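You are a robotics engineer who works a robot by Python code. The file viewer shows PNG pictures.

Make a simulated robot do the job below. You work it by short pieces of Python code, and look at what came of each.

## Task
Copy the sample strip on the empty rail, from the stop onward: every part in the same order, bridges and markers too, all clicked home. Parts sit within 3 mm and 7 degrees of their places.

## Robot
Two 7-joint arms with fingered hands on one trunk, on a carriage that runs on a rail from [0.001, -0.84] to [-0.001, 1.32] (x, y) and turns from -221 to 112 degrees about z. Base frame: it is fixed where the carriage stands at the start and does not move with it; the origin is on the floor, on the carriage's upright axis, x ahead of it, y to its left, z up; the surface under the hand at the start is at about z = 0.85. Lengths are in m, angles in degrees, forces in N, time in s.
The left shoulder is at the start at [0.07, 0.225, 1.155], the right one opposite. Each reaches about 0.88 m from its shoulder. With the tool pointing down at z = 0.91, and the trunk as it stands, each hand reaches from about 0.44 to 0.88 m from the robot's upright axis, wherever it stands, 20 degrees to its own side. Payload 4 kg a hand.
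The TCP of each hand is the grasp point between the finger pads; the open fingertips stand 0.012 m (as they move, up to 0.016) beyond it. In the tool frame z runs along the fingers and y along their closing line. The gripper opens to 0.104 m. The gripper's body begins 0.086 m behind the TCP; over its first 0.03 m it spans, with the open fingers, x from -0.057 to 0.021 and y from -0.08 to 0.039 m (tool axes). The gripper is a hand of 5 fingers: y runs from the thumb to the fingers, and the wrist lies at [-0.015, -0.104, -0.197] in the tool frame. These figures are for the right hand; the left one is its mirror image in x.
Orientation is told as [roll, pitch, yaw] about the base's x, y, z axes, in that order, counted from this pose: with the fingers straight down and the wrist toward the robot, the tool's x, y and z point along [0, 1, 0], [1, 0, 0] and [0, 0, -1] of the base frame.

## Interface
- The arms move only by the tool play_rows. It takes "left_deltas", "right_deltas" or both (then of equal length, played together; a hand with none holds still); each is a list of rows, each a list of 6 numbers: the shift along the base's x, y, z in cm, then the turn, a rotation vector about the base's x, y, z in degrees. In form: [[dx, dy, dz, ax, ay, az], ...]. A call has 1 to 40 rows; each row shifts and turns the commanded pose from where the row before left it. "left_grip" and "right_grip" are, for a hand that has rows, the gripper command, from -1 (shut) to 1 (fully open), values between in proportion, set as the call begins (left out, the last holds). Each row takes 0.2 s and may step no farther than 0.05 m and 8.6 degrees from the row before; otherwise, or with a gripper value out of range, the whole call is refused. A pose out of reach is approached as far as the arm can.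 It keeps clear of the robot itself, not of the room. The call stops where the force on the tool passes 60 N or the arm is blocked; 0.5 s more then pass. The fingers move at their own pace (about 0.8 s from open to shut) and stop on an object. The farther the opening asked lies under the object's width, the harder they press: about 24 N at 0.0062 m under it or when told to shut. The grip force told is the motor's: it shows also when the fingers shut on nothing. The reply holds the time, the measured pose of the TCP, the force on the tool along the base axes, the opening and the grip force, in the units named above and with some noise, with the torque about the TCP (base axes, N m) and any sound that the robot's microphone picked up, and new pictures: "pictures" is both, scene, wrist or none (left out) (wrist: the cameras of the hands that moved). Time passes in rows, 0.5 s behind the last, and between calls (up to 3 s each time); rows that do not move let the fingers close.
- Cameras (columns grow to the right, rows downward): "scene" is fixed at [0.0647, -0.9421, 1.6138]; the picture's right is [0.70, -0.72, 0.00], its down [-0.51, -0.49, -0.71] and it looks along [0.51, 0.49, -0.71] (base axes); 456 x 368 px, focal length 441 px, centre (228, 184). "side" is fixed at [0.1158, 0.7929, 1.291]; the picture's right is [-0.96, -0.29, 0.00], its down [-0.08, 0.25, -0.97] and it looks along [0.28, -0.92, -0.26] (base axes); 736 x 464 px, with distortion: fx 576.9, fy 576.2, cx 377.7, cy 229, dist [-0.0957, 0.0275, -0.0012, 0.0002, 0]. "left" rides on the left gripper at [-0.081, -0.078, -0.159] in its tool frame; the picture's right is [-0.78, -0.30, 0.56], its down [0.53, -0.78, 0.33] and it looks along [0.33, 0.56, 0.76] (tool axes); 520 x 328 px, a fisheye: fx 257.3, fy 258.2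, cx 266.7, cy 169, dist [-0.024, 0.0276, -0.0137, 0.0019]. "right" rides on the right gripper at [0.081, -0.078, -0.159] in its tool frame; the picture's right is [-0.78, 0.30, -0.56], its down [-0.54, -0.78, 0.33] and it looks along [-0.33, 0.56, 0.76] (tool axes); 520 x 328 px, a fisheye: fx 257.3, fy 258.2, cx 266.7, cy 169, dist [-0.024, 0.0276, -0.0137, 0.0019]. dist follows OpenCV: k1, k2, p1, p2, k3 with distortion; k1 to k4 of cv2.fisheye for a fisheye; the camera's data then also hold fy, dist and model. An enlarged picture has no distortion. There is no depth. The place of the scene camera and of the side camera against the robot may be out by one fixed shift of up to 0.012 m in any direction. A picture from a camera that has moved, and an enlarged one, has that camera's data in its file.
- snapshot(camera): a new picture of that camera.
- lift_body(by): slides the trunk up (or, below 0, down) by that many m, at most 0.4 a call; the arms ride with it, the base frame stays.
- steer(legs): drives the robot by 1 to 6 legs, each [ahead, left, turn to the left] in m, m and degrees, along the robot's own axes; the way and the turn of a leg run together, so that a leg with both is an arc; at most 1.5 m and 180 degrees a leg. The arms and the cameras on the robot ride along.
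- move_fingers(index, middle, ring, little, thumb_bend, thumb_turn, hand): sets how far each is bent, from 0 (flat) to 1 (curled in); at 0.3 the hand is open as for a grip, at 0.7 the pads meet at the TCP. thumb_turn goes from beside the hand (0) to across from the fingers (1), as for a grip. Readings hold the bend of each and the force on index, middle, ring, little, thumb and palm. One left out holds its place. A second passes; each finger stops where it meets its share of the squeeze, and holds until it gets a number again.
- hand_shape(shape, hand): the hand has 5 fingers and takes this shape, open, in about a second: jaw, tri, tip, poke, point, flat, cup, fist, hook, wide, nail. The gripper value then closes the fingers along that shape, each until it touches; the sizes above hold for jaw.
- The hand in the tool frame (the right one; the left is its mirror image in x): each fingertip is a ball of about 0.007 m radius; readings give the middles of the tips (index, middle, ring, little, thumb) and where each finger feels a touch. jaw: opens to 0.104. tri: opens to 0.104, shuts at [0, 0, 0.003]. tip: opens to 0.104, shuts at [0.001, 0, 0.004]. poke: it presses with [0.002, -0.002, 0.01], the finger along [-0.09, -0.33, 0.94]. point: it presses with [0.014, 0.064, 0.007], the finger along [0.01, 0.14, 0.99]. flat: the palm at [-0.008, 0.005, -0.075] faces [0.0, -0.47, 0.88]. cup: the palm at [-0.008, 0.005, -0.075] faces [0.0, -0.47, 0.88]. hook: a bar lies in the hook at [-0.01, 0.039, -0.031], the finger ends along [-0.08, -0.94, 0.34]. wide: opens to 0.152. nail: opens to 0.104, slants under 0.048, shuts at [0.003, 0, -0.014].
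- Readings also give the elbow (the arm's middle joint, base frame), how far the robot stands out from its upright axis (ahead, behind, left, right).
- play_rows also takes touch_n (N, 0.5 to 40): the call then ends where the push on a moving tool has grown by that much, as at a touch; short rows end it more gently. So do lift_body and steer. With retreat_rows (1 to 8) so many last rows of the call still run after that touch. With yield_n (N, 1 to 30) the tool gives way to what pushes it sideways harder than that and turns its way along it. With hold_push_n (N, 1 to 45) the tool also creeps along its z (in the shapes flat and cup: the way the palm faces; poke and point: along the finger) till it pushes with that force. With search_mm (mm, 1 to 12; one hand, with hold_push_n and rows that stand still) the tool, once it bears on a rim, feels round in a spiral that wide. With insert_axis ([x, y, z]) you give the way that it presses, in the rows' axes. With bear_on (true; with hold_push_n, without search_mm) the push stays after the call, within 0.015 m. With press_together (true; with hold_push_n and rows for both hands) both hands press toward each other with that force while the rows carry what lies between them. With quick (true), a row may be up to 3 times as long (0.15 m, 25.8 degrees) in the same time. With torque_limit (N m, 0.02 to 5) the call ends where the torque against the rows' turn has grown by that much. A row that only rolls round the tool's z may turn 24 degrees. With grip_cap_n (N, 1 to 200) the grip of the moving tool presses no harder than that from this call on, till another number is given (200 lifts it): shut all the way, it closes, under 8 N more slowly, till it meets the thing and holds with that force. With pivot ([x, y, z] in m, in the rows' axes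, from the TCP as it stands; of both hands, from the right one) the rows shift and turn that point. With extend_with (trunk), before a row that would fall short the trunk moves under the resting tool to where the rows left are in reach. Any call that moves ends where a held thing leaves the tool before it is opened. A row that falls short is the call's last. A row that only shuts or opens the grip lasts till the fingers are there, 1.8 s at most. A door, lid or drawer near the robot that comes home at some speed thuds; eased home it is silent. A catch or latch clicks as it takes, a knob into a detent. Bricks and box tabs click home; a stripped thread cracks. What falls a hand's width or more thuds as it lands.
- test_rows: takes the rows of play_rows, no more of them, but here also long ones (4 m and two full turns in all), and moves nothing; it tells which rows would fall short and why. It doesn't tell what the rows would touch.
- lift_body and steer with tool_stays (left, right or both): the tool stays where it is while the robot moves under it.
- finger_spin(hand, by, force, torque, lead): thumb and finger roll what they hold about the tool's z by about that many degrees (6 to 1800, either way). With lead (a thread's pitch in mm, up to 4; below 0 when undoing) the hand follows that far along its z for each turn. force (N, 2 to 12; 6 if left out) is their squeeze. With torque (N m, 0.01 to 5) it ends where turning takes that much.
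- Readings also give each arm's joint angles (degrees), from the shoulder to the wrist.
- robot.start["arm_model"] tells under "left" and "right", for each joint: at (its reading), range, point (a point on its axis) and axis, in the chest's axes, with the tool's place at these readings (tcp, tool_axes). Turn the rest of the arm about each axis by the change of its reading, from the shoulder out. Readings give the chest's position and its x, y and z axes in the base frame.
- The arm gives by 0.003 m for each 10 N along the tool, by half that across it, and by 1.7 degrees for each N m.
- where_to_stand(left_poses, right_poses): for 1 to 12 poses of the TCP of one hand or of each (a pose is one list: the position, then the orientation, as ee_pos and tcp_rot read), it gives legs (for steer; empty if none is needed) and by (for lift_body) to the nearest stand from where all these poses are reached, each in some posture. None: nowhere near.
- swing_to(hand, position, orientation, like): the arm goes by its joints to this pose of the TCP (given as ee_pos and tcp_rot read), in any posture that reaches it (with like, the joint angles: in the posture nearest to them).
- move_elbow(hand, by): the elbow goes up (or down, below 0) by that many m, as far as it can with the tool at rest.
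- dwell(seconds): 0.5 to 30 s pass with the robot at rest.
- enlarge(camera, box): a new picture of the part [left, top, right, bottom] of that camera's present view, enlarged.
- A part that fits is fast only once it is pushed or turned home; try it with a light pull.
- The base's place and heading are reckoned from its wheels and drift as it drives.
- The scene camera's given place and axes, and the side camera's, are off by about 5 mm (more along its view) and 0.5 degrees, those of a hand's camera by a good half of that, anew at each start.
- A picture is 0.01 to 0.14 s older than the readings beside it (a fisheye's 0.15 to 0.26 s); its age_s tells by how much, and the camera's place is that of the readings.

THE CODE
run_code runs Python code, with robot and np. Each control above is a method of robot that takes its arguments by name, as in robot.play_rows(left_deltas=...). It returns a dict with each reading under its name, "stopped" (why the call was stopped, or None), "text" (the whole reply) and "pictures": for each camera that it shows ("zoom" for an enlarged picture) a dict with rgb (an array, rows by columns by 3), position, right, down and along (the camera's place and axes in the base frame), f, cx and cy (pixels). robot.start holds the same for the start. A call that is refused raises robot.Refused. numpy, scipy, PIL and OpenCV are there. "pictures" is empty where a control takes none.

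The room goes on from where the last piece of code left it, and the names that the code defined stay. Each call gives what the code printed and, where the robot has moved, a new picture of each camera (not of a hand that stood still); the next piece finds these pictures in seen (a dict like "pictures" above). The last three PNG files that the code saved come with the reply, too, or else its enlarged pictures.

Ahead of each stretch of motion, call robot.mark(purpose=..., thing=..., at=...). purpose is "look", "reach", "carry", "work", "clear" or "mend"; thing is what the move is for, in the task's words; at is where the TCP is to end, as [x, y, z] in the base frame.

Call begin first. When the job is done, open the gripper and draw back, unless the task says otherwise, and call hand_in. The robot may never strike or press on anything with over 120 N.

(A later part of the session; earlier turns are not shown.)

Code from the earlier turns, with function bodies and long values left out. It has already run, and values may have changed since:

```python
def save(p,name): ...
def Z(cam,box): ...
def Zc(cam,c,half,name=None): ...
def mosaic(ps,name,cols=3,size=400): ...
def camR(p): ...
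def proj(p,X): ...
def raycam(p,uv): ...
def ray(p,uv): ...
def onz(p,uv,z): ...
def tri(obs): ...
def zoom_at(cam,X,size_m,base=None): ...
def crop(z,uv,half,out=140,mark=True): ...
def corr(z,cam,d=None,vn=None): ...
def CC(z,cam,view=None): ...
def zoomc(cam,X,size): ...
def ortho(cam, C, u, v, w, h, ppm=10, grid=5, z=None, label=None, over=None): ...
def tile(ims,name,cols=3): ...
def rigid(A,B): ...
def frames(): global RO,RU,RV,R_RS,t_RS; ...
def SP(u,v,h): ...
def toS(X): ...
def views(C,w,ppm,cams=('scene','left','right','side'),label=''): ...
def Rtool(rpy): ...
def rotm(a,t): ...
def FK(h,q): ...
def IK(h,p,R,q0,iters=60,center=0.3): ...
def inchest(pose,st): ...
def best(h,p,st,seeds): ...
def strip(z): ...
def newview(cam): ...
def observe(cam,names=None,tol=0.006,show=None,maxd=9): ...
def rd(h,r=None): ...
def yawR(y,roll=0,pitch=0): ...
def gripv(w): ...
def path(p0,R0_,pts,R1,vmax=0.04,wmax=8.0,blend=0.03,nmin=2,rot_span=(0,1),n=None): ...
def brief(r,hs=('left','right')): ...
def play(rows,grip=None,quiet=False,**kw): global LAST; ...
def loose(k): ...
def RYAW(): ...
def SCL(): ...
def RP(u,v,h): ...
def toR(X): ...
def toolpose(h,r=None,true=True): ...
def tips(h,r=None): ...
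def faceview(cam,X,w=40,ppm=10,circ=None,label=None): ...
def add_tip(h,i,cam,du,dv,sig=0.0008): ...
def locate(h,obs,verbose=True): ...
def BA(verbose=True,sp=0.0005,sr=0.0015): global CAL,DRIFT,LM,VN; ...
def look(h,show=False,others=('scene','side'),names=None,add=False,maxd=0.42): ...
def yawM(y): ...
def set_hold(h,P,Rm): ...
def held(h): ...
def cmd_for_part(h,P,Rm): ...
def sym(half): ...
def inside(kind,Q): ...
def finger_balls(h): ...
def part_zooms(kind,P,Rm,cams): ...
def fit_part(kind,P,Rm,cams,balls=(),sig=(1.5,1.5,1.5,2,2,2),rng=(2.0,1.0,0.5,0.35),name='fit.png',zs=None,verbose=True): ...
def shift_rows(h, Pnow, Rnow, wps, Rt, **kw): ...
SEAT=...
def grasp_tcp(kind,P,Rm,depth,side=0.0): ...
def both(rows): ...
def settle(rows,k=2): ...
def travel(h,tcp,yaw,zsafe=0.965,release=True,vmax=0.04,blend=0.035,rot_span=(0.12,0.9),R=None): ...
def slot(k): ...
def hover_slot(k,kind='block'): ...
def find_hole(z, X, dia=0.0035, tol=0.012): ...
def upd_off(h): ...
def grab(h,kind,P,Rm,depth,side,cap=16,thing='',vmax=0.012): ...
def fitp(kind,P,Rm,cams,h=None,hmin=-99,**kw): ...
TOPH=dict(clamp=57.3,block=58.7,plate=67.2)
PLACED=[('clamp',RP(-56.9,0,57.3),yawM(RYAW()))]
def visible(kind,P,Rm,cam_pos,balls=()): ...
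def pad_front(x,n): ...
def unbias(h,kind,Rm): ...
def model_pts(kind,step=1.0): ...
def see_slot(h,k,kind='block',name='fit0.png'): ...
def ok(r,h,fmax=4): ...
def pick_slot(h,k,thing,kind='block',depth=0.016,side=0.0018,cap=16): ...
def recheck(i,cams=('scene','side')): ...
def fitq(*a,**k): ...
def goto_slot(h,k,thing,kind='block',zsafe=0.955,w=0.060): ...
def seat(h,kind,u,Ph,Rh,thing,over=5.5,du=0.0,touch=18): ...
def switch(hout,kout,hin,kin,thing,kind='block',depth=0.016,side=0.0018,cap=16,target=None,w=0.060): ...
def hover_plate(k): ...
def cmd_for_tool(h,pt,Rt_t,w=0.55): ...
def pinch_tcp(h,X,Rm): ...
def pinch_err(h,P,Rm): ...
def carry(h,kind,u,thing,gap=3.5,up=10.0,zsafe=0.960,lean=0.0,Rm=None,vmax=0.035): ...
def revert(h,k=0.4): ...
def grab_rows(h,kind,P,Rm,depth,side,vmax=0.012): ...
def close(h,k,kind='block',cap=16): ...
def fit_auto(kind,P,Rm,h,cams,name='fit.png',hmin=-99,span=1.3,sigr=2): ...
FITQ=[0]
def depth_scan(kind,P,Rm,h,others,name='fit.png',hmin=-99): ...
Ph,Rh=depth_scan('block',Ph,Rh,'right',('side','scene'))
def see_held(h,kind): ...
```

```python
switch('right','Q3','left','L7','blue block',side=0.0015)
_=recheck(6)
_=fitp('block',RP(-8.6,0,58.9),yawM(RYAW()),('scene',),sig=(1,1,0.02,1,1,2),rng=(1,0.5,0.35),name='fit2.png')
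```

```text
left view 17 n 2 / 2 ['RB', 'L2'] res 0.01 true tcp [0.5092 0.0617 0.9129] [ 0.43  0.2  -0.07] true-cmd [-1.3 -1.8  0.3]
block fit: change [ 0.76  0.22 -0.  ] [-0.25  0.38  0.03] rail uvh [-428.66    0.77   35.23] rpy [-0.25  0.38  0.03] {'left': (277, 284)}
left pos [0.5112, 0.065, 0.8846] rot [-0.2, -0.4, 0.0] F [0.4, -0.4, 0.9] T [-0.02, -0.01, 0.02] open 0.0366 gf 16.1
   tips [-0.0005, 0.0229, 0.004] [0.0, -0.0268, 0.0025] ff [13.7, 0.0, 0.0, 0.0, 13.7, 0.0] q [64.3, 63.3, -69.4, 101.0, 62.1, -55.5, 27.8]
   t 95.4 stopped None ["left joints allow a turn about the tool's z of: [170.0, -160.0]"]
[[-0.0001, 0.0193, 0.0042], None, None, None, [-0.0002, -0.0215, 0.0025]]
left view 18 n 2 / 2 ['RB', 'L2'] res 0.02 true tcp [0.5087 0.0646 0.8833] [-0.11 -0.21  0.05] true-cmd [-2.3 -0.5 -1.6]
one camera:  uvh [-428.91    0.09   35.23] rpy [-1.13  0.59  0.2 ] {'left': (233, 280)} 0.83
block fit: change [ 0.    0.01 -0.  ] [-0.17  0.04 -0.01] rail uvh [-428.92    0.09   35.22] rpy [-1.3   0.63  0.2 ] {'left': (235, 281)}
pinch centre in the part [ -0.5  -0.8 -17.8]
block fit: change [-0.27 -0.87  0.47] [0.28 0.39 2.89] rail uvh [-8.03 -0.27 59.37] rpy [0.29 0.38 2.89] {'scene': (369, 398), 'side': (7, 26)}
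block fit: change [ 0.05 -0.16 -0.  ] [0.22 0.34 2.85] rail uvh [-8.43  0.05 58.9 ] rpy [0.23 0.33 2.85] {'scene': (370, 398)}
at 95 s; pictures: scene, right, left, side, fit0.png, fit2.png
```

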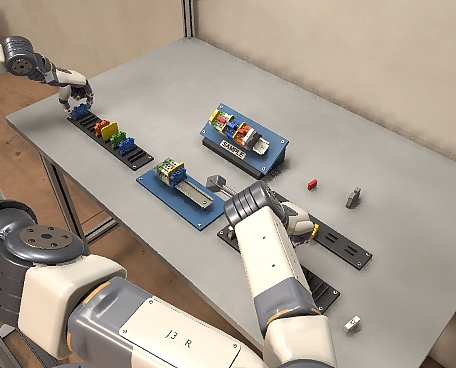

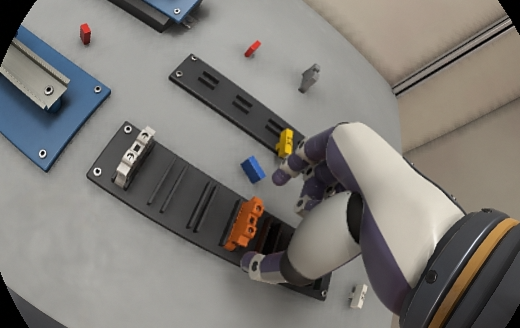

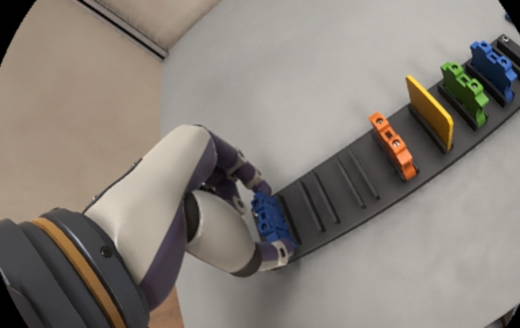

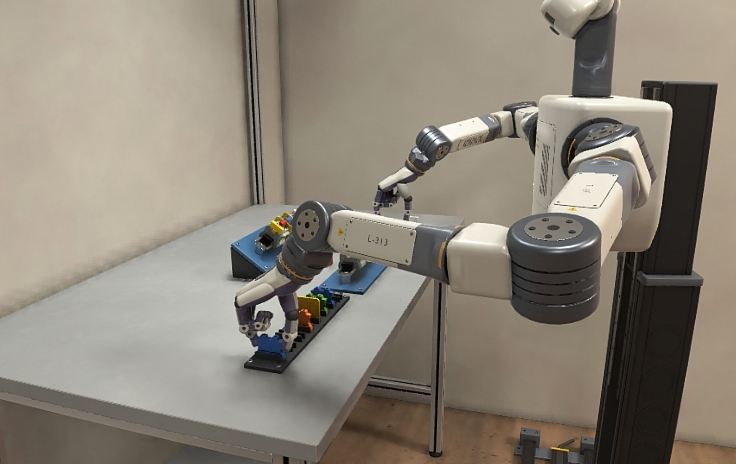

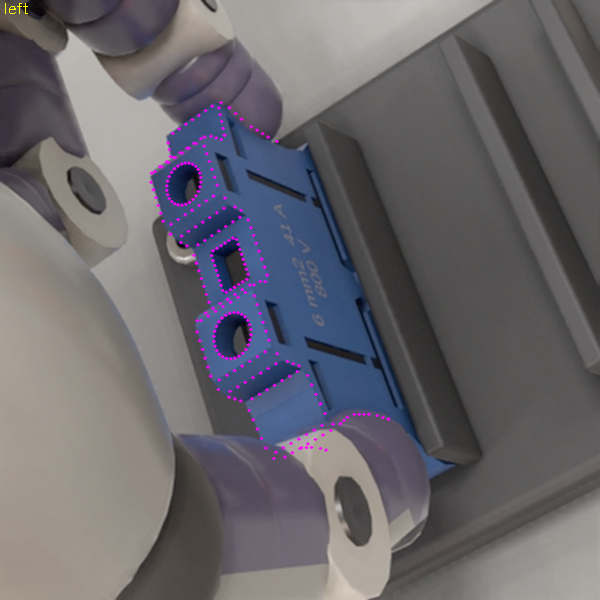

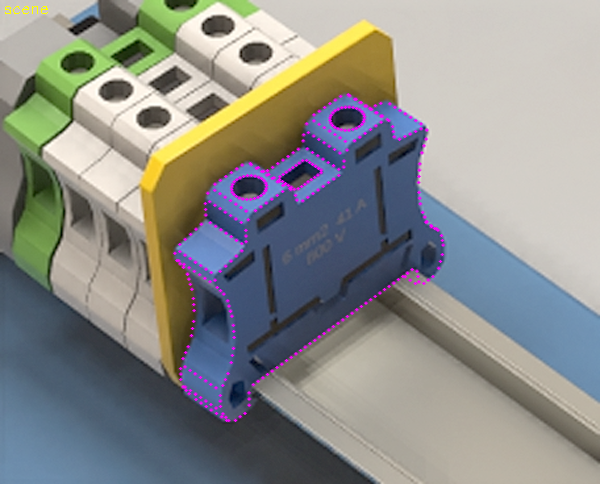

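```python
PLACED[-1]=('block',)+_
r=carry('left','block',SEAT[7][1],'blue block',gap=4.5,zsafe=0.962); ok(r,'left')
Ph,Rh=see_held('left','block')
```

```text
left pos [0.5104, -0.3656, 0.9169] rot [1.4, -1.2, -0.2] F [0.0, 0.1, -0.6] T [0.02, 0.03, 0.02] open 0.0346 gf 16.0
   tips [-0.0005, 0.0229, 0.004] [0.0003, -0.0261, 0.0034] ff [15.0, 0.1, 0.0, 0.0, 15.0, 0.0] q [74.7, 6.3, -82.0, 102.4, 38.4, -92.6, 76.1]
   t 99.9 stopped None ["left joints allow a turn about the tool's z of: [180.0, -100.0]"]
left view 19 n 13 / 13 ['RA', 'RC', 'RD', 'RS2', 'Q1', 'Q2', 'L1', 'L2', 'F1', 'F2', 'S3', 'S4', 'S6'] res 0.06 true tcp [ 0.5095 -0.3663  0.9165] [ 1.55 -1.03 -0.18] true-cmd [-2.1 -0.7 -1.2]
expected [ 4.85 -0.63 68.63]
one camera:  uvh [ 5.5   0.25 68.63] rpy [ 1.15 -0.06 -0.11] {'left': (304, 356)} 0.85
block fit: change [ 0.11 -0.   -0.  ] [-0.01 -0.06 -0.  ] rail uvh [ 5.5   0.36 68.63] rpy [ 1.14 -0.11 -0.12] {'left': (307, 354)}
depth scan {'side': [0.17, 0.25, 0.25, 0.48, 0.57, 0.39, 0.2, 0.21, 0.18, 0.15, 0.19], 'scene': [0.64, 0.67, 0.68, 0.68, 0.71, 0.69, 0.68, 0.66, 0.62, 0.58, 0.49]}
block fit: change [-0.03 -0.04  0.07] [ 0.05 -0.18 -0.06] rail uvh [ 5.54  0.33 68.7 ] rpy [ 1.19 -0.29 -0.18] {'left': (309, 354), 'side': (236, 286)}
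at 100 s; pictures: scene, left, side, fit.png
```

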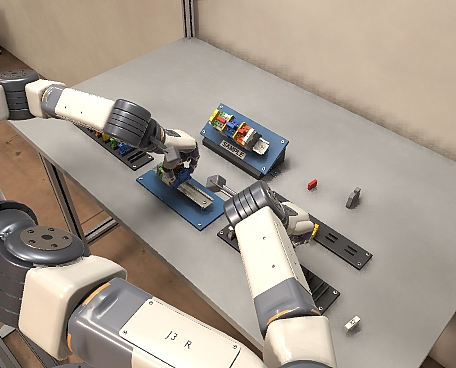

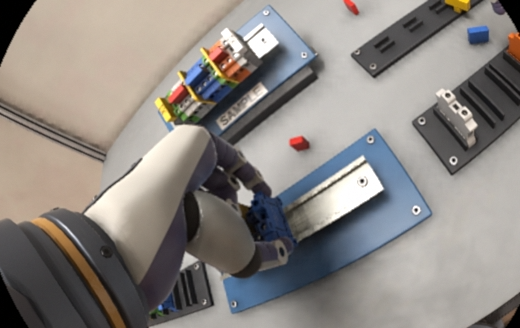

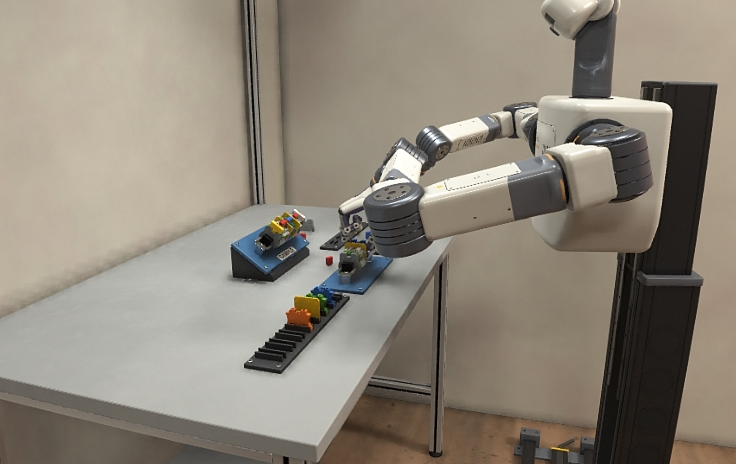

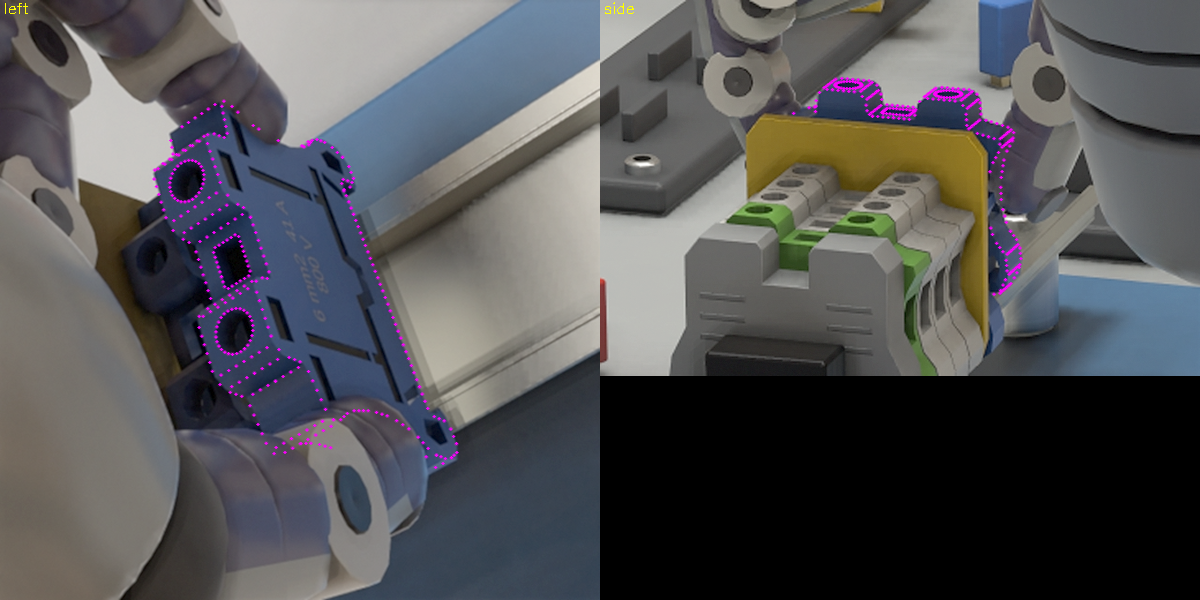

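```python
h='left'; u=SEAT[7][1]; top=TOPH['block']
robot.mark(purpose='work',thing='push the blue block against its neighbour',at=(toolpose(h)[0]+RP(u,0,top+2)-Ph).tolist())
rows=shift_rows(h,Ph+revert(h),Rh,[RP(u+3,0,top+6),RP(u+2.2,0,top+2.2),RP(u-1.4,0,top+2.0)],yawM(RYAW()),vmax=0.003,blend=0.0015,rot_span=(0,0.4))
r=play({h:np.r_[rows,np.zeros((2,6))]},touch_n=9); print(r['left_mean force'])
look(h)
Pn,Rn=fit_auto('block',RP(u+0.3,0,top+2),yawM(RYAW()),h,(h,),name=None)
Pn,Rn=depth_scan('block',Pn,Rn,h,('side','scene'))
PLACED.append(('block',Pn,Rn)); prev=PLACED.pop(-2)
_=fitp('block',prev[1],prev[2],('left','scene'),h,sig=(0.3,1,0.02,0.5,0.3,2),rng=(1.2,0.6,0.35),name='fit2.png')
PLACED[-1]=prev
```

```text
left pos [0.5124, -0.3609, 0.9088] rot [0.3, -0.6, 0.2] F [1.4, -1.6, -0.1] T [-0.03, -0.03, 0.08] open 0.0346 gf 15.8
   tips [-0.0005, 0.0229, 0.004] [-0.0015, -0.0259, 0.0035] ff [15.8, 0.1, 0.0, 0.1, 15.0, 0.0] q [74.0, 7.9, -82.6, 103.1, 38.5, -90.9, 77.1]
   t 101.5 stopped None ["left joints allow a turn about the tool's z of: [190.0, -110.0]"]
[1.18, -1.25, 0.18]
left view 20 n 13 / 13 ['RA', 'RC', 'RD', 'RS2', 'Q1', 'Q2', 'L1', 'L2', 'F1', 'F2', 'S3', 'S4', 'S6'] res 0.03 true tcp [ 0.5117 -0.3611  0.9091] [ 0.43 -0.7   0.13] true-cmd [ 1.2 -1.9 -0.4]
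one camera:  uvh [ 0.89 -0.62 60.9 ] rpy [-0.13  0.16  1.22] {'left': (299, 331)} 0.90
block fit: change [-0.02 -0.01 -0.  ] [-0.02 -0.01  0.  ] rail uvh [ 0.9  -0.65 60.9 ] rpy [-0.15  0.15  1.22] {'left': (306, 336)}
depth scan {'side': [0.18, 0.23, 0.44, 0.48, 0.38, 0.23, 0.25, 0.23, 0.21, 0.15, 0.03], 'scene': [0.65, 0.65, 0.68, 0.71, 0.71, 0.71, 0.69, 0.67, 0.68, 0.64, 0.58]}
block fit: change [ 0.07  0.03 -0.  ] [0.06 0.04 0.07] rail uvh [ 0.87 -0.58 60.9 ] rpy [-0.09  0.19  1.29] {'left': (302, 335)}
block fit: change [-0.    0.05  0.  ] [-1.79 -0.03 -0.16] rail uvh [-8.48  0.04 58.9 ] rpy [-1.56  0.3   2.69] {'left': (156, 180), 'scene': (150, 167)}
at 102 s; pictures: scene, left, side, fit.png, fit2.png
```

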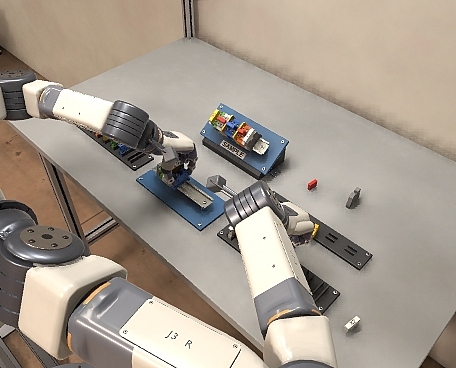

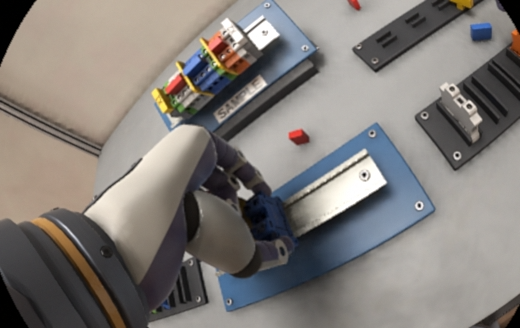

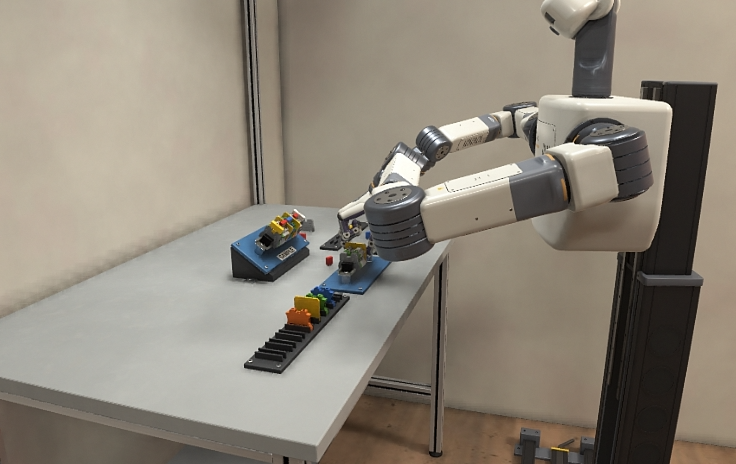

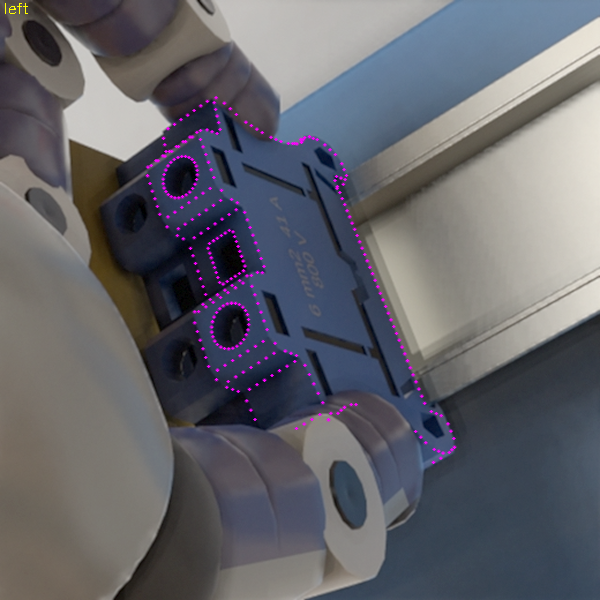

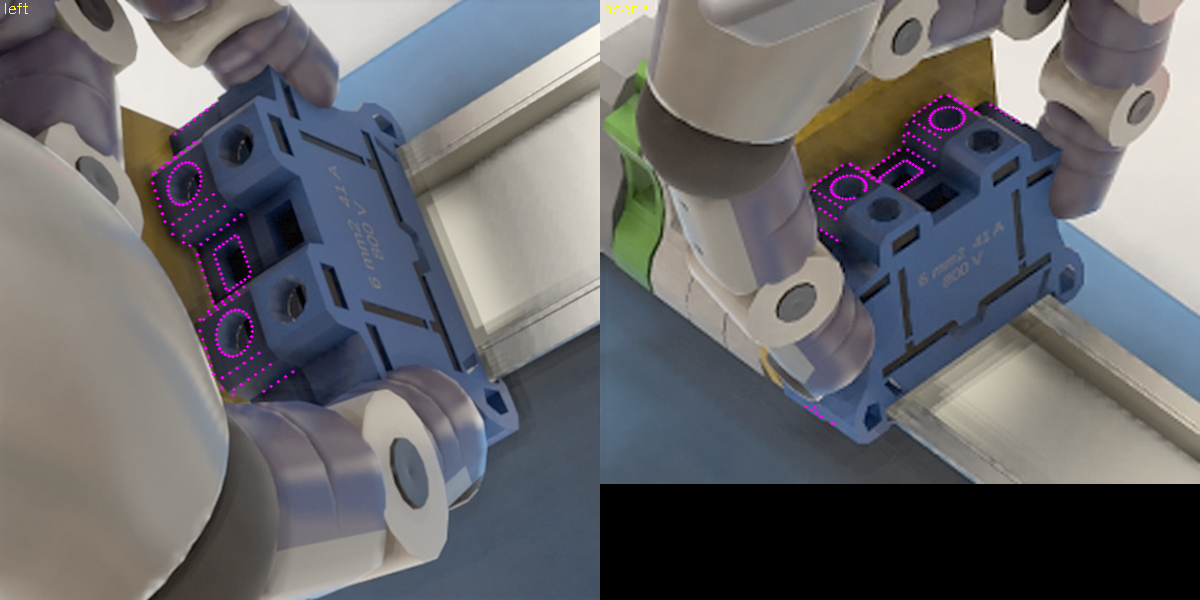

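```python
robot.mark(purpose='work',thing='push the blue block against its neighbour',at=toolpose(h)[0].tolist())
r=play({h:[[0.02,0.15,0,0,0,-0.4]]*3+[[0]*6]*2},touch_n=6); print(r['left_mean force'])
look(h)
Pn,Rn=fit_auto('block',Pn,Rn,h,(h,),name=None)
Pn,Rn=fitp('block',Pn,Rn,(h,'scene','side'),h,sig=(.5,.5,.5,1,1,1),rng=(0.8,0.5,0.35))
PLACED.append(('block',Pn,Rn)); prev=PLACED.pop(-2)
_=fitp('block',prev[1],prev[2],('left','scene'),h,sig=(0.3,1,0.02,0.2,0.3,2),rng=(1.2,0.6,0.35),name='fit2.png')
PLACED[-1]=prev
```

```text
left pos [0.5112, -0.3587, 0.9104] rot [0.0, -0.7, -1.2] F [2.1, -7.0, -0.5] T [-0.04, -0.02, 0.04] open 0.0345 gf 15.9
   tips [-0.0005, 0.0229, 0.004] [-0.0015, -0.0254, 0.0031] ff [16.1, 0.1, 0.1, 0.0, 15.1, 0.1] q [73.9, 8.8, -82.5, 103.7, 38.8, -89.7, 75.9]
   t 102.7 stopped None ["left joints allow a turn about the tool's z of: [190.0, -110.0]"]
[1.84, -7.12, -0.42]
left view 21 n 13 / 13 ['RA', 'RC', 'RD', 'RS2', 'Q1', 'Q2', 'L1', 'L2', 'F1', 'F2', 'S3', 'S4', 'S6'] res 0.10 true tcp [ 0.5106 -0.3585  0.9101] [ 0.13 -0.75 -1.05] true-cmd [-0.4 -3.8  0.5]
one camera:  uvh [ 0.39 -0.42 60.9 ] rpy [0.24 0.49 2.67] {'left': (306, 353)} 0.87
block fit: change [ 0.01 -0.02 -0.  ] [0.02 0.02 0.13] rail uvh [ 0.41 -0.4  60.9 ] rpy [0.27 0.51 2.81] {'left': (304, 355)}
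block fit: change [ 0.35  0.29 -0.6 ] [-0.07 -0.3  -0.08] rail uvh [ 0.09 -0.07 60.29] rpy [0.19 0.2  2.72] {'left': (303, 355), 'scene': (325, 374), 'side': (25, 42)}
block fit: change [ 0.06 -0.07 -0.  ] [ 0.    0.04 -0.02] rail uvh [-8.37  0.11 58.9 ] rpy [0.23 0.37 2.84] {'left': (166, 215), 'scene': (179, 221)}
at 103 s; pictures: scene, side, fit.png, fit2.png
```

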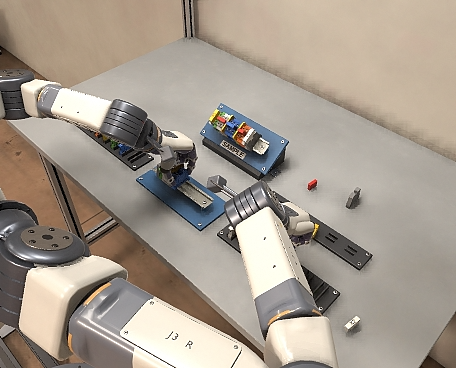

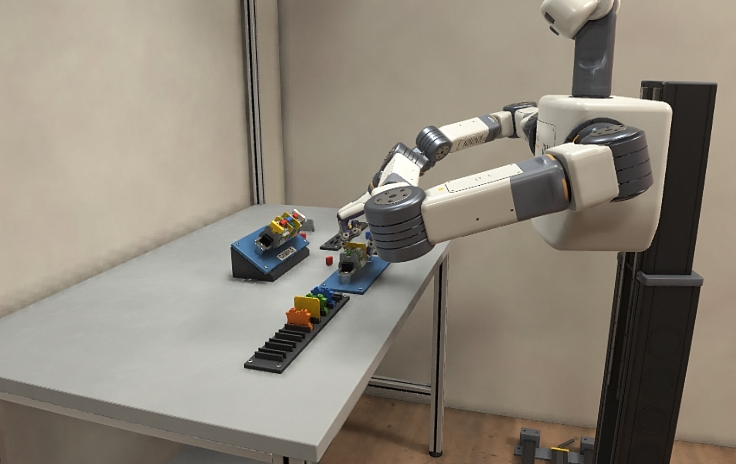

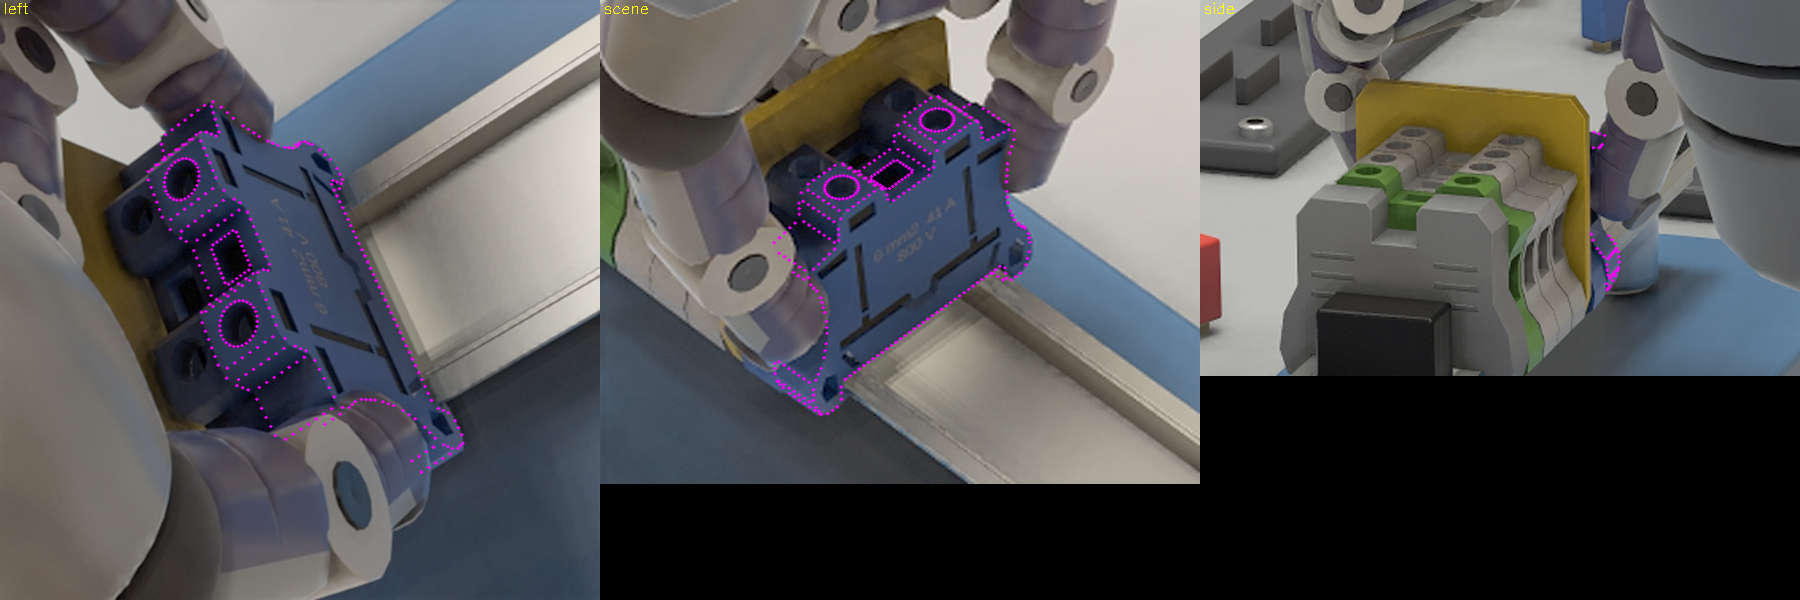

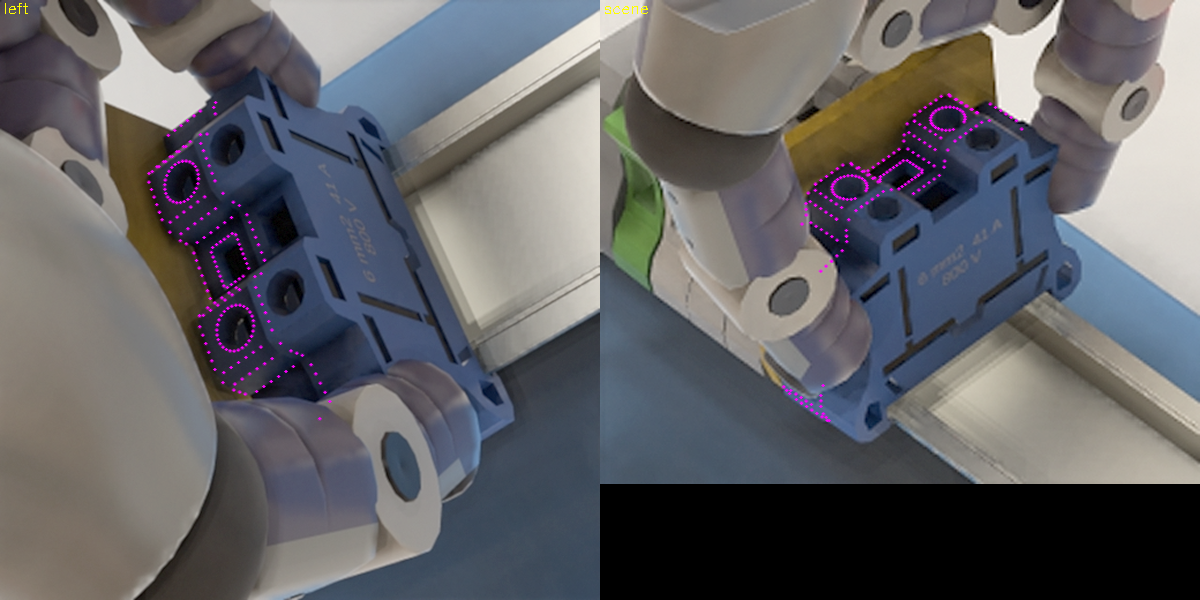

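```python
robot.mark(purpose='work',thing='click the blue block home',at=(toolpose(h)[0]-[0,0,0.002]).tolist())
rows=[[0,-0.2,0,0,0,0.1],[0,-0.2,0,0,0,0.1],[0,0,-0.15,0,0,0],[0,0,-0.25,0,0,0],[0,0,-0.2,0,0,0],[0,0,-0.1,0,0,0],[0]*6]
r=play({h:rows}); snap='snap' in r['text']
look(h)
out=fit_auto('block',RP(0.6,0,58.9),yawM(RYAW()+1.3),h,(h,'scene','side'),name='fit_seat.png'); print(snap)
if snap: PLACED.append(('block',)+out)
```

```text
left pos [0.5113, -0.3607, 0.9061] rot [0.1, -0.9, -0.9] F [1.3, -3.6, 6.7] T [-0.03, 0.02, 0.11] open 0.0345 gf 15.7
   tips [-0.0005, 0.0229, 0.004] [0.0001, -0.0257, 0.0027] ff [16.6, 0.1, 0.0, 0.0, 16.2, 0.0] q [73.5, 8.2, -82.7, 103.1, 38.1, -89.8, 76.2]
   t 104.2 stopped None ["left joints allow a turn about the tool's z of: [180.0, -110.0]", 'heard: snap']
left view 22 n 13 / 13 ['RA', 'RC', 'RD', 'RS2', 'Q1', 'Q2', 'L1', 'L2', 'F1', 'F2', 'S3', 'S4', 'S6'] res 0.03 true tcp [ 0.5101 -0.3606  0.9043] [ 0.19 -0.89 -0.99] true-cmd [-0.9 -1.9  1.8]
one camera:  uvh [ 0.69  0.1  58.9 ] rpy [0.13 0.25 0.95] {'left': (286, 341)} 0.84
block fit: change [-0.09 -0.07  0.12] [0.07 0.07 0.06] rail uvh [ 0.76  0.01 59.02] rpy [0.2  0.33 1.01] {'left': (287, 344), 'scene': (306, 358), 'side': (38, 54)}
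True
at 104 s; pictures: scene, side, fit_seat.png
```

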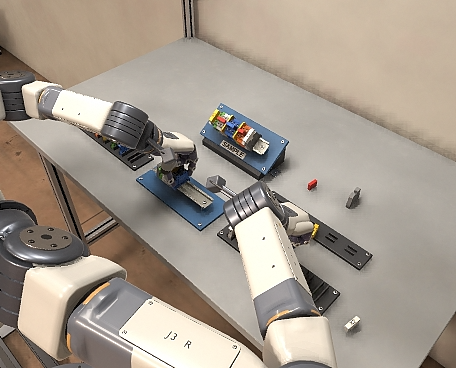

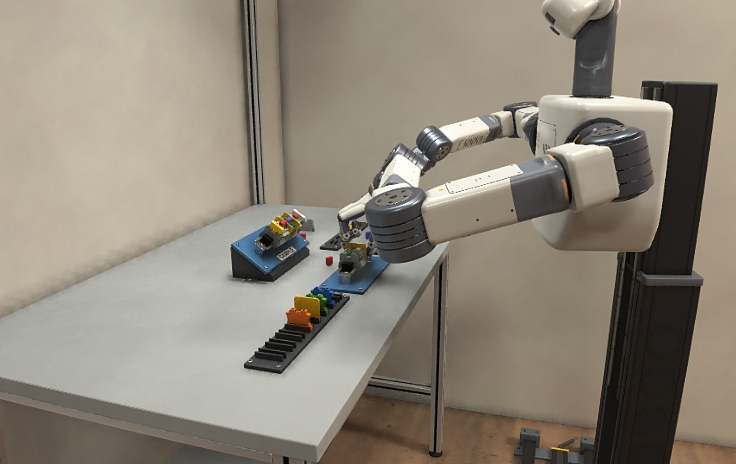

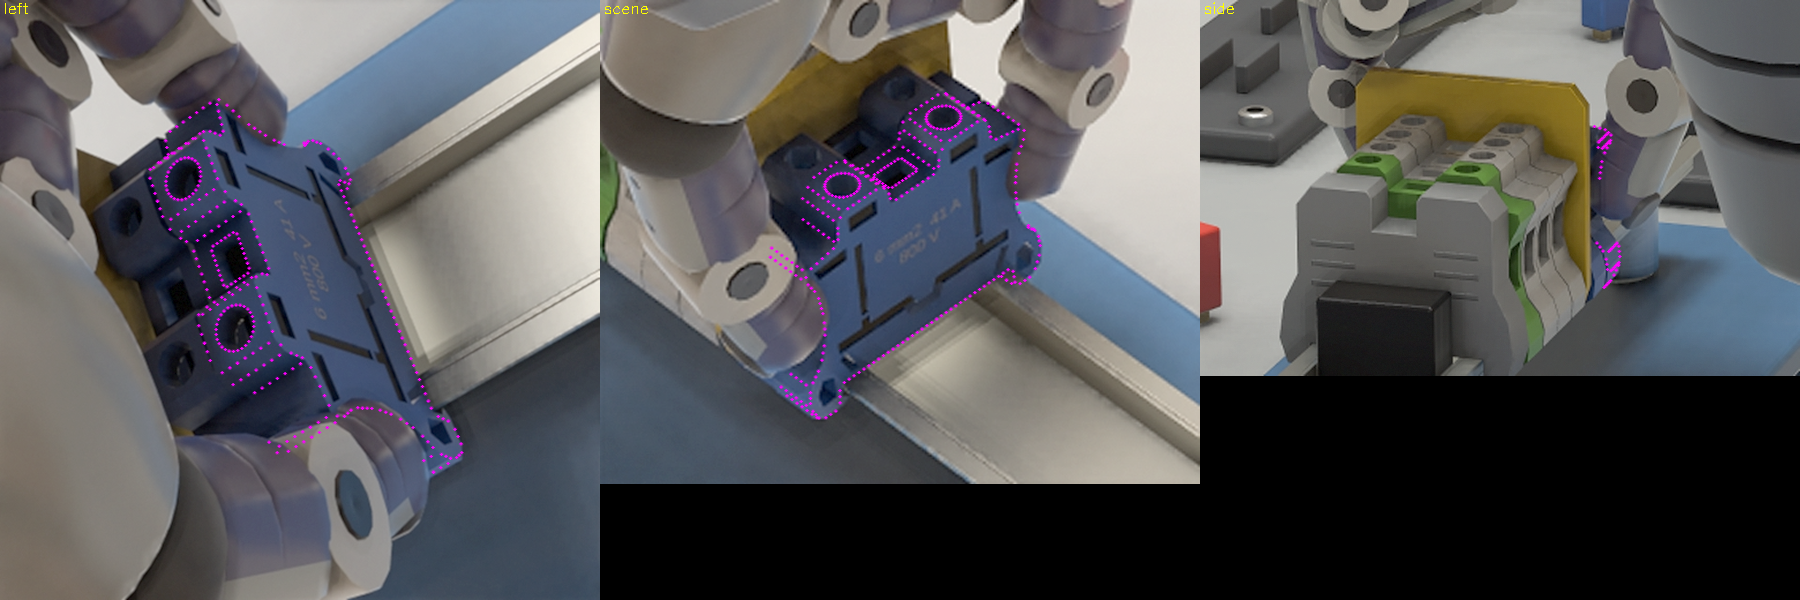

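```python
goto_slot('left','L1','blue block')
pick_slot('left','L1','blue block',side=0.002)
r=carry('left','block',SEAT[8][1],'blue block',gap=4.5,zsafe=0.968); ok(r,'left')
Ph,Rh=see_held('left','block')
```

```text
left view 23 n 9 / 9 ['RA', 'RB', 'RC', 'RS1', 'L1', 'L2', 'L4', 'S1', 'S2'] res 0.08 true tcp [ 0.5096 -0.1533  0.9124] [ 0.27 -0.06 -0.23] true-cmd [-1.5 -0.7 -0.2]
block fit: change [ 0.11  0.1  -0.  ] [-0.36  0.44  0.22] rail uvh [-211.24    0.11   35.23] rpy [-0.36  0.44  0.22] {'left': (267, 284)}
left pos [0.5105, -0.1537, 0.8833] rot [0.2, -0.1, 0.3] F [0.4, 0.1, -0.5] T [0.03, -0.01, -0.01] open 0.0341 gf 16.0
   tips [0.0014, 0.0231, 0.0046] [-0.0003, -0.0275, 0.0031] ff [15.1, 0.0, 0.0, 0.0, 15.1, 0.0] q [68.5, 40.3, -77.1, 113.5, 42.7, -75.9, 60.6]
   t 109.8 stopped None ["left joints allow a turn about the tool's z of: [210.0, -120.0]"]
[[0.001, 0.0189, 0.0037], None, None, None, [-0.0003, -0.0224, 0.0029]]
left view 24 n 7 / 7 ['RA', 'RB', 'RC', 'RS1', 'L1', 'L2', 'S1'] res 0.05 true tcp [ 0.5099 -0.1549  0.8835] [ 0.3  -0.11  0.3 ] true-cmd [-1.2 -2.7 -1.7]
one camera:  uvh [-211.68   -0.57   35.23] rpy [-1.38 -0.01  0.62] {'left': (250, 278)} 0.90
block fit: change [-0.01  0.   -0.  ] [0.08 0.11 0.13] rail uvh [-211.69   -0.59   35.23] rpy [-1.3   0.1   0.75] {'left': (248, 276)}
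pinch centre in the part [  0.5  -4.2 -17.7]
left pos [0.512, -0.377, 0.9183] rot [1.5, -0.2, -0.5] F [-1.4, -0.6, -0.5] T [0.01, -0.04, -0.02] open 0.0341 gf 15.7
   tips [0.0014, 0.0231, 0.0046] [0.0008, -0.0273, 0.0033] ff [15.1, 0.1, 0.1, 0.0, 15.1, 0.0] q [76.0, 4.4, -82.9, 100.5, 40.3, -92.2, 76.7]
   t 112.9 stopped None ["left joints allow a turn about the tool's z of: [170.0, -90.0]"]
left view 25 n 13 / 13 ['RA', 'RC', 'RD', 'RS2', 'Q1', 'Q2', 'L1', 'L2', 'F1', 'F2', 'S3', 'S4', 'S6'] res 0.03 true tcp [ 0.5123 -0.3784  0.9188] [ 1.57 -0.15 -0.47] true-cmd [ 0.2 -1.8  1. ]
expected [13.45  1.17 70.8 ]
one camera:  uvh [15.6  -0.45 70.8 ] rpy [ 1.48  0.24 -0.24] {'left': (304, 343)} 0.89
block fit: change [ 0.   -0.01 -0.  ] [0.03 0.09 0.02] rail uvh [15.61 -0.45 70.8 ] rpy [ 1.5   0.34 -0.22] {'left': (300, 336)}
depth scan {'side': [0.32, 0.31, 0.24, 0.14, 0.14, 0.15, 0.14, 0.16, 0.14, 0.13, 0.09], 'scene': [0.39, 0.33, 0.23, 0.25, 0.3, 0.24, 0.26, 0.26, 0.28, 0.28, 0.29]}
block fit: change [-0.01  0.   -0.  ] [-0.02  0.05  0.03] rail uvh [15.61 -0.46 70.8 ] rpy [ 1.48  0.39 -0.19] {'left': (295, 336)}
at 113 s; pictures: scene, left, side, fit0.png, fit.png
```

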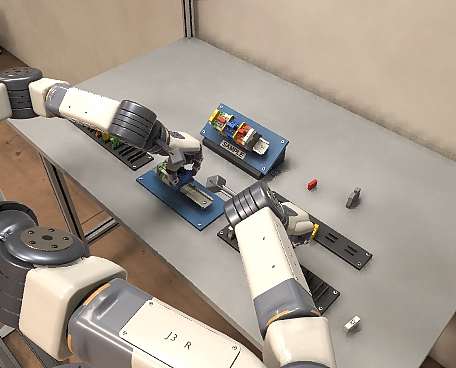

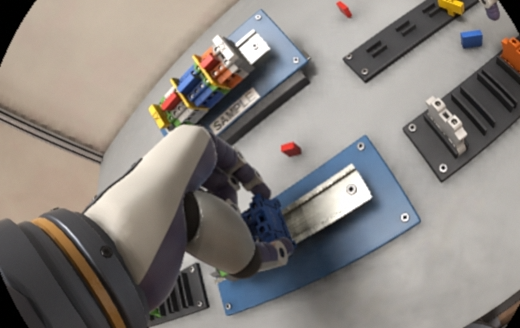

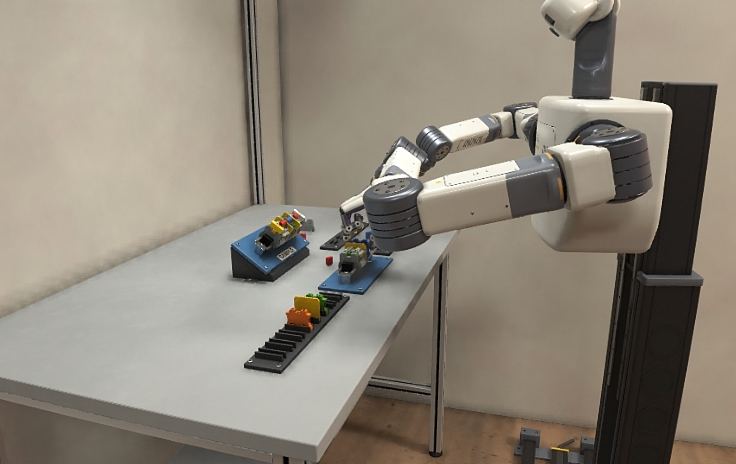

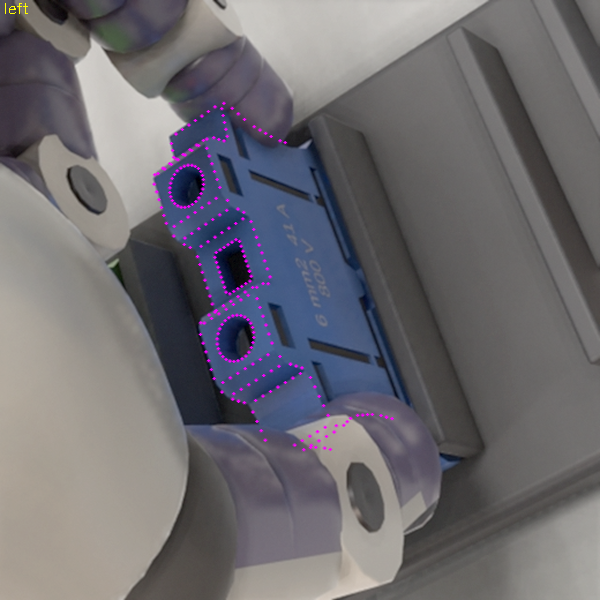

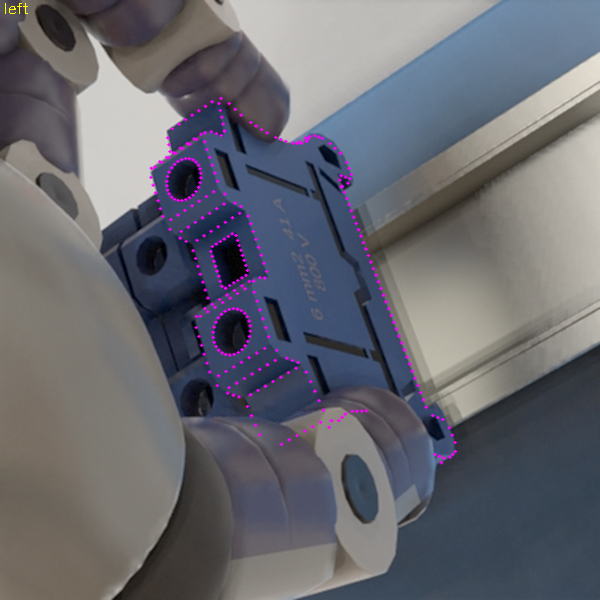

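```python
def depth_scan(kind,P,Rm,h,others,name='fit.png',hmin=-99):
    zs=part_zooms(kind,P,Rm,(h,)+tuple(others)); d=zs[h]['position']-P; d/=d[2]; out=[]
    for dz in np.arange(-4.8,4.9,0.6):
        Pq=P+d*dz/1000; row=[]
        for c in others:
            o,f,N,txt=fitq(kind,Pq,Rm,None,h,zs={c:zs[c]},sig=(.05,.05,.05,.2,.2,.2),rng=(0.9,),name=None,hmin=hmin); row.append((f,N))
        out.append((dz,Pq,row))
    print('depth scan',{c:[round(o[2][i][0],2) for o in out] for i,c in enumerate(others)})
    i=others.index('side'); fs=np.array([o[2][i][0] for o in out]); k=int(np.argmax(fs)); use={h:zs[h]}; Pq=P
    if fs[k]>0.42 and fs[k]>1.7*np.median(fs) and out[k][2][i][1]>30:
        use['side']=zs['side']; Pq=out[k][1]
    if 'scene' in others:
        j=others.index('scene'); f2=np.array([o[2][j][0] for o in out])
        if f2.max()>0.6:
            use['scene']=zs['scene']
            if len(use)==2: Pq=out[int(np.argmax(f2))][1]
    return fitp(kind,Pq,Rm,None,h,zs=use,sig=(.5,.5,.5 if len(use)>1 else 0.02,1,1,1),rng=(0.6,0.4,0.35),name=name,hmin=hmin)
Ph,Rh=depth_scan('block',Ph,Rh,'left',('side','scene'))
_=fitp('block',Ph,Rh,('scene','side'),'left',sig=(.01,)*6,name='fit2.png',verbose=False)
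```

```text
depth scan {'side': [0.23, 0.2, 0.28, 0.35, 0.33, 0.3, 0.25, 0.13, 0.17, 0.14, 0.17, 0.17, 0.16, 0.13, 0.09, 0.09, 0.11], 'scene': [0.59, 0.53, 0.46, 0.45, 0.37, 0.31, 0.23, 0.27, 0.3, 0.24, 0.26, 0.28, 0.3, 0.29, 0.28, 0.27, 0.27]}
block fit: change [ 0.  0. -0.] [-0.    0.01  0.  ] rail uvh [15.61 -0.46 70.79] rpy [ 1.48  0.4  -0.18] {'left': (297, 336)}
at 113 s; pictures: fit.png, fit2.png
```

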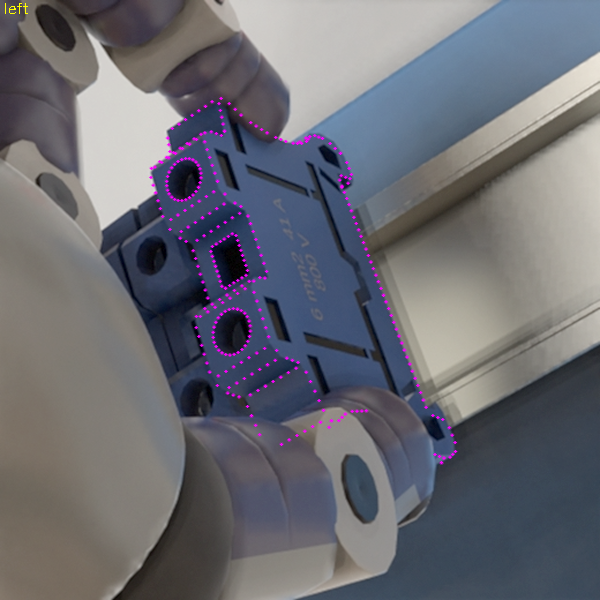

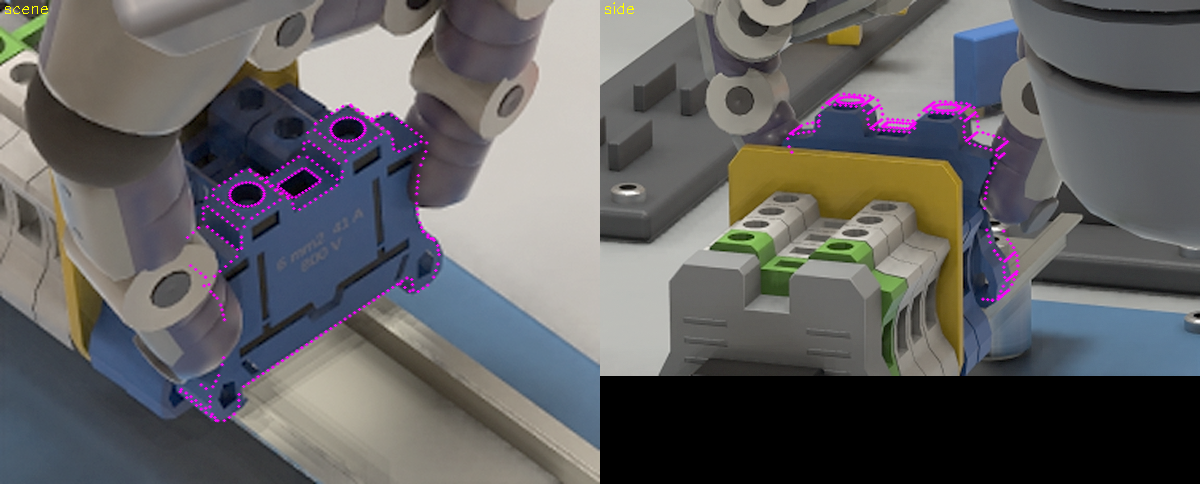

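```python
def fit_fixed(kind,P,Rm,h,name='fit2.png',hmin=-99):
    zs=part_zooms(kind,P,Rm,('scene','side')); res=[]
    for dz in(0,-1.3,1.3,-2.6):
        for dx,dy in((0,0),(1.2,0),(-1.2,0),(0,1.2),(0,-1.2),(1.2,1.2)):
            res.append(fitq(kind,P+np.array([dx,dy,dz])/1000,Rm,None,h,zs=zs,sig=(1,1,1,.5,.5,.5),rng=(1.0,0.6,0.35),name=None,hmin=hmin))
            if res[-1][1]>0.83: break
        if res[-1][1]>0.83: break
    o,f,N,txt=max(res,key=lambda t:t[1]); FITQ[0]=f
    return fitp(kind,*o,None,h,zs=zs,sig=(1,1,1,1,1,1),rng=(0.5,0.35),name=name,hmin=hmin)
Pf,Rf=fit_fixed('block',Ph,Rh,'left'); print(FITQ)
```

```text
block fit: change [ 0.02  0.05 -0.05] [-0.   -0.13 -0.1 ] rail uvh [14.61 -0.15 67.98] rpy [ 1.5  -0.29 -1.01] {'scene': (306, 348), 'side': (247, 287)}
[0.840625]
at 113 s; pictures: fit2.png
```

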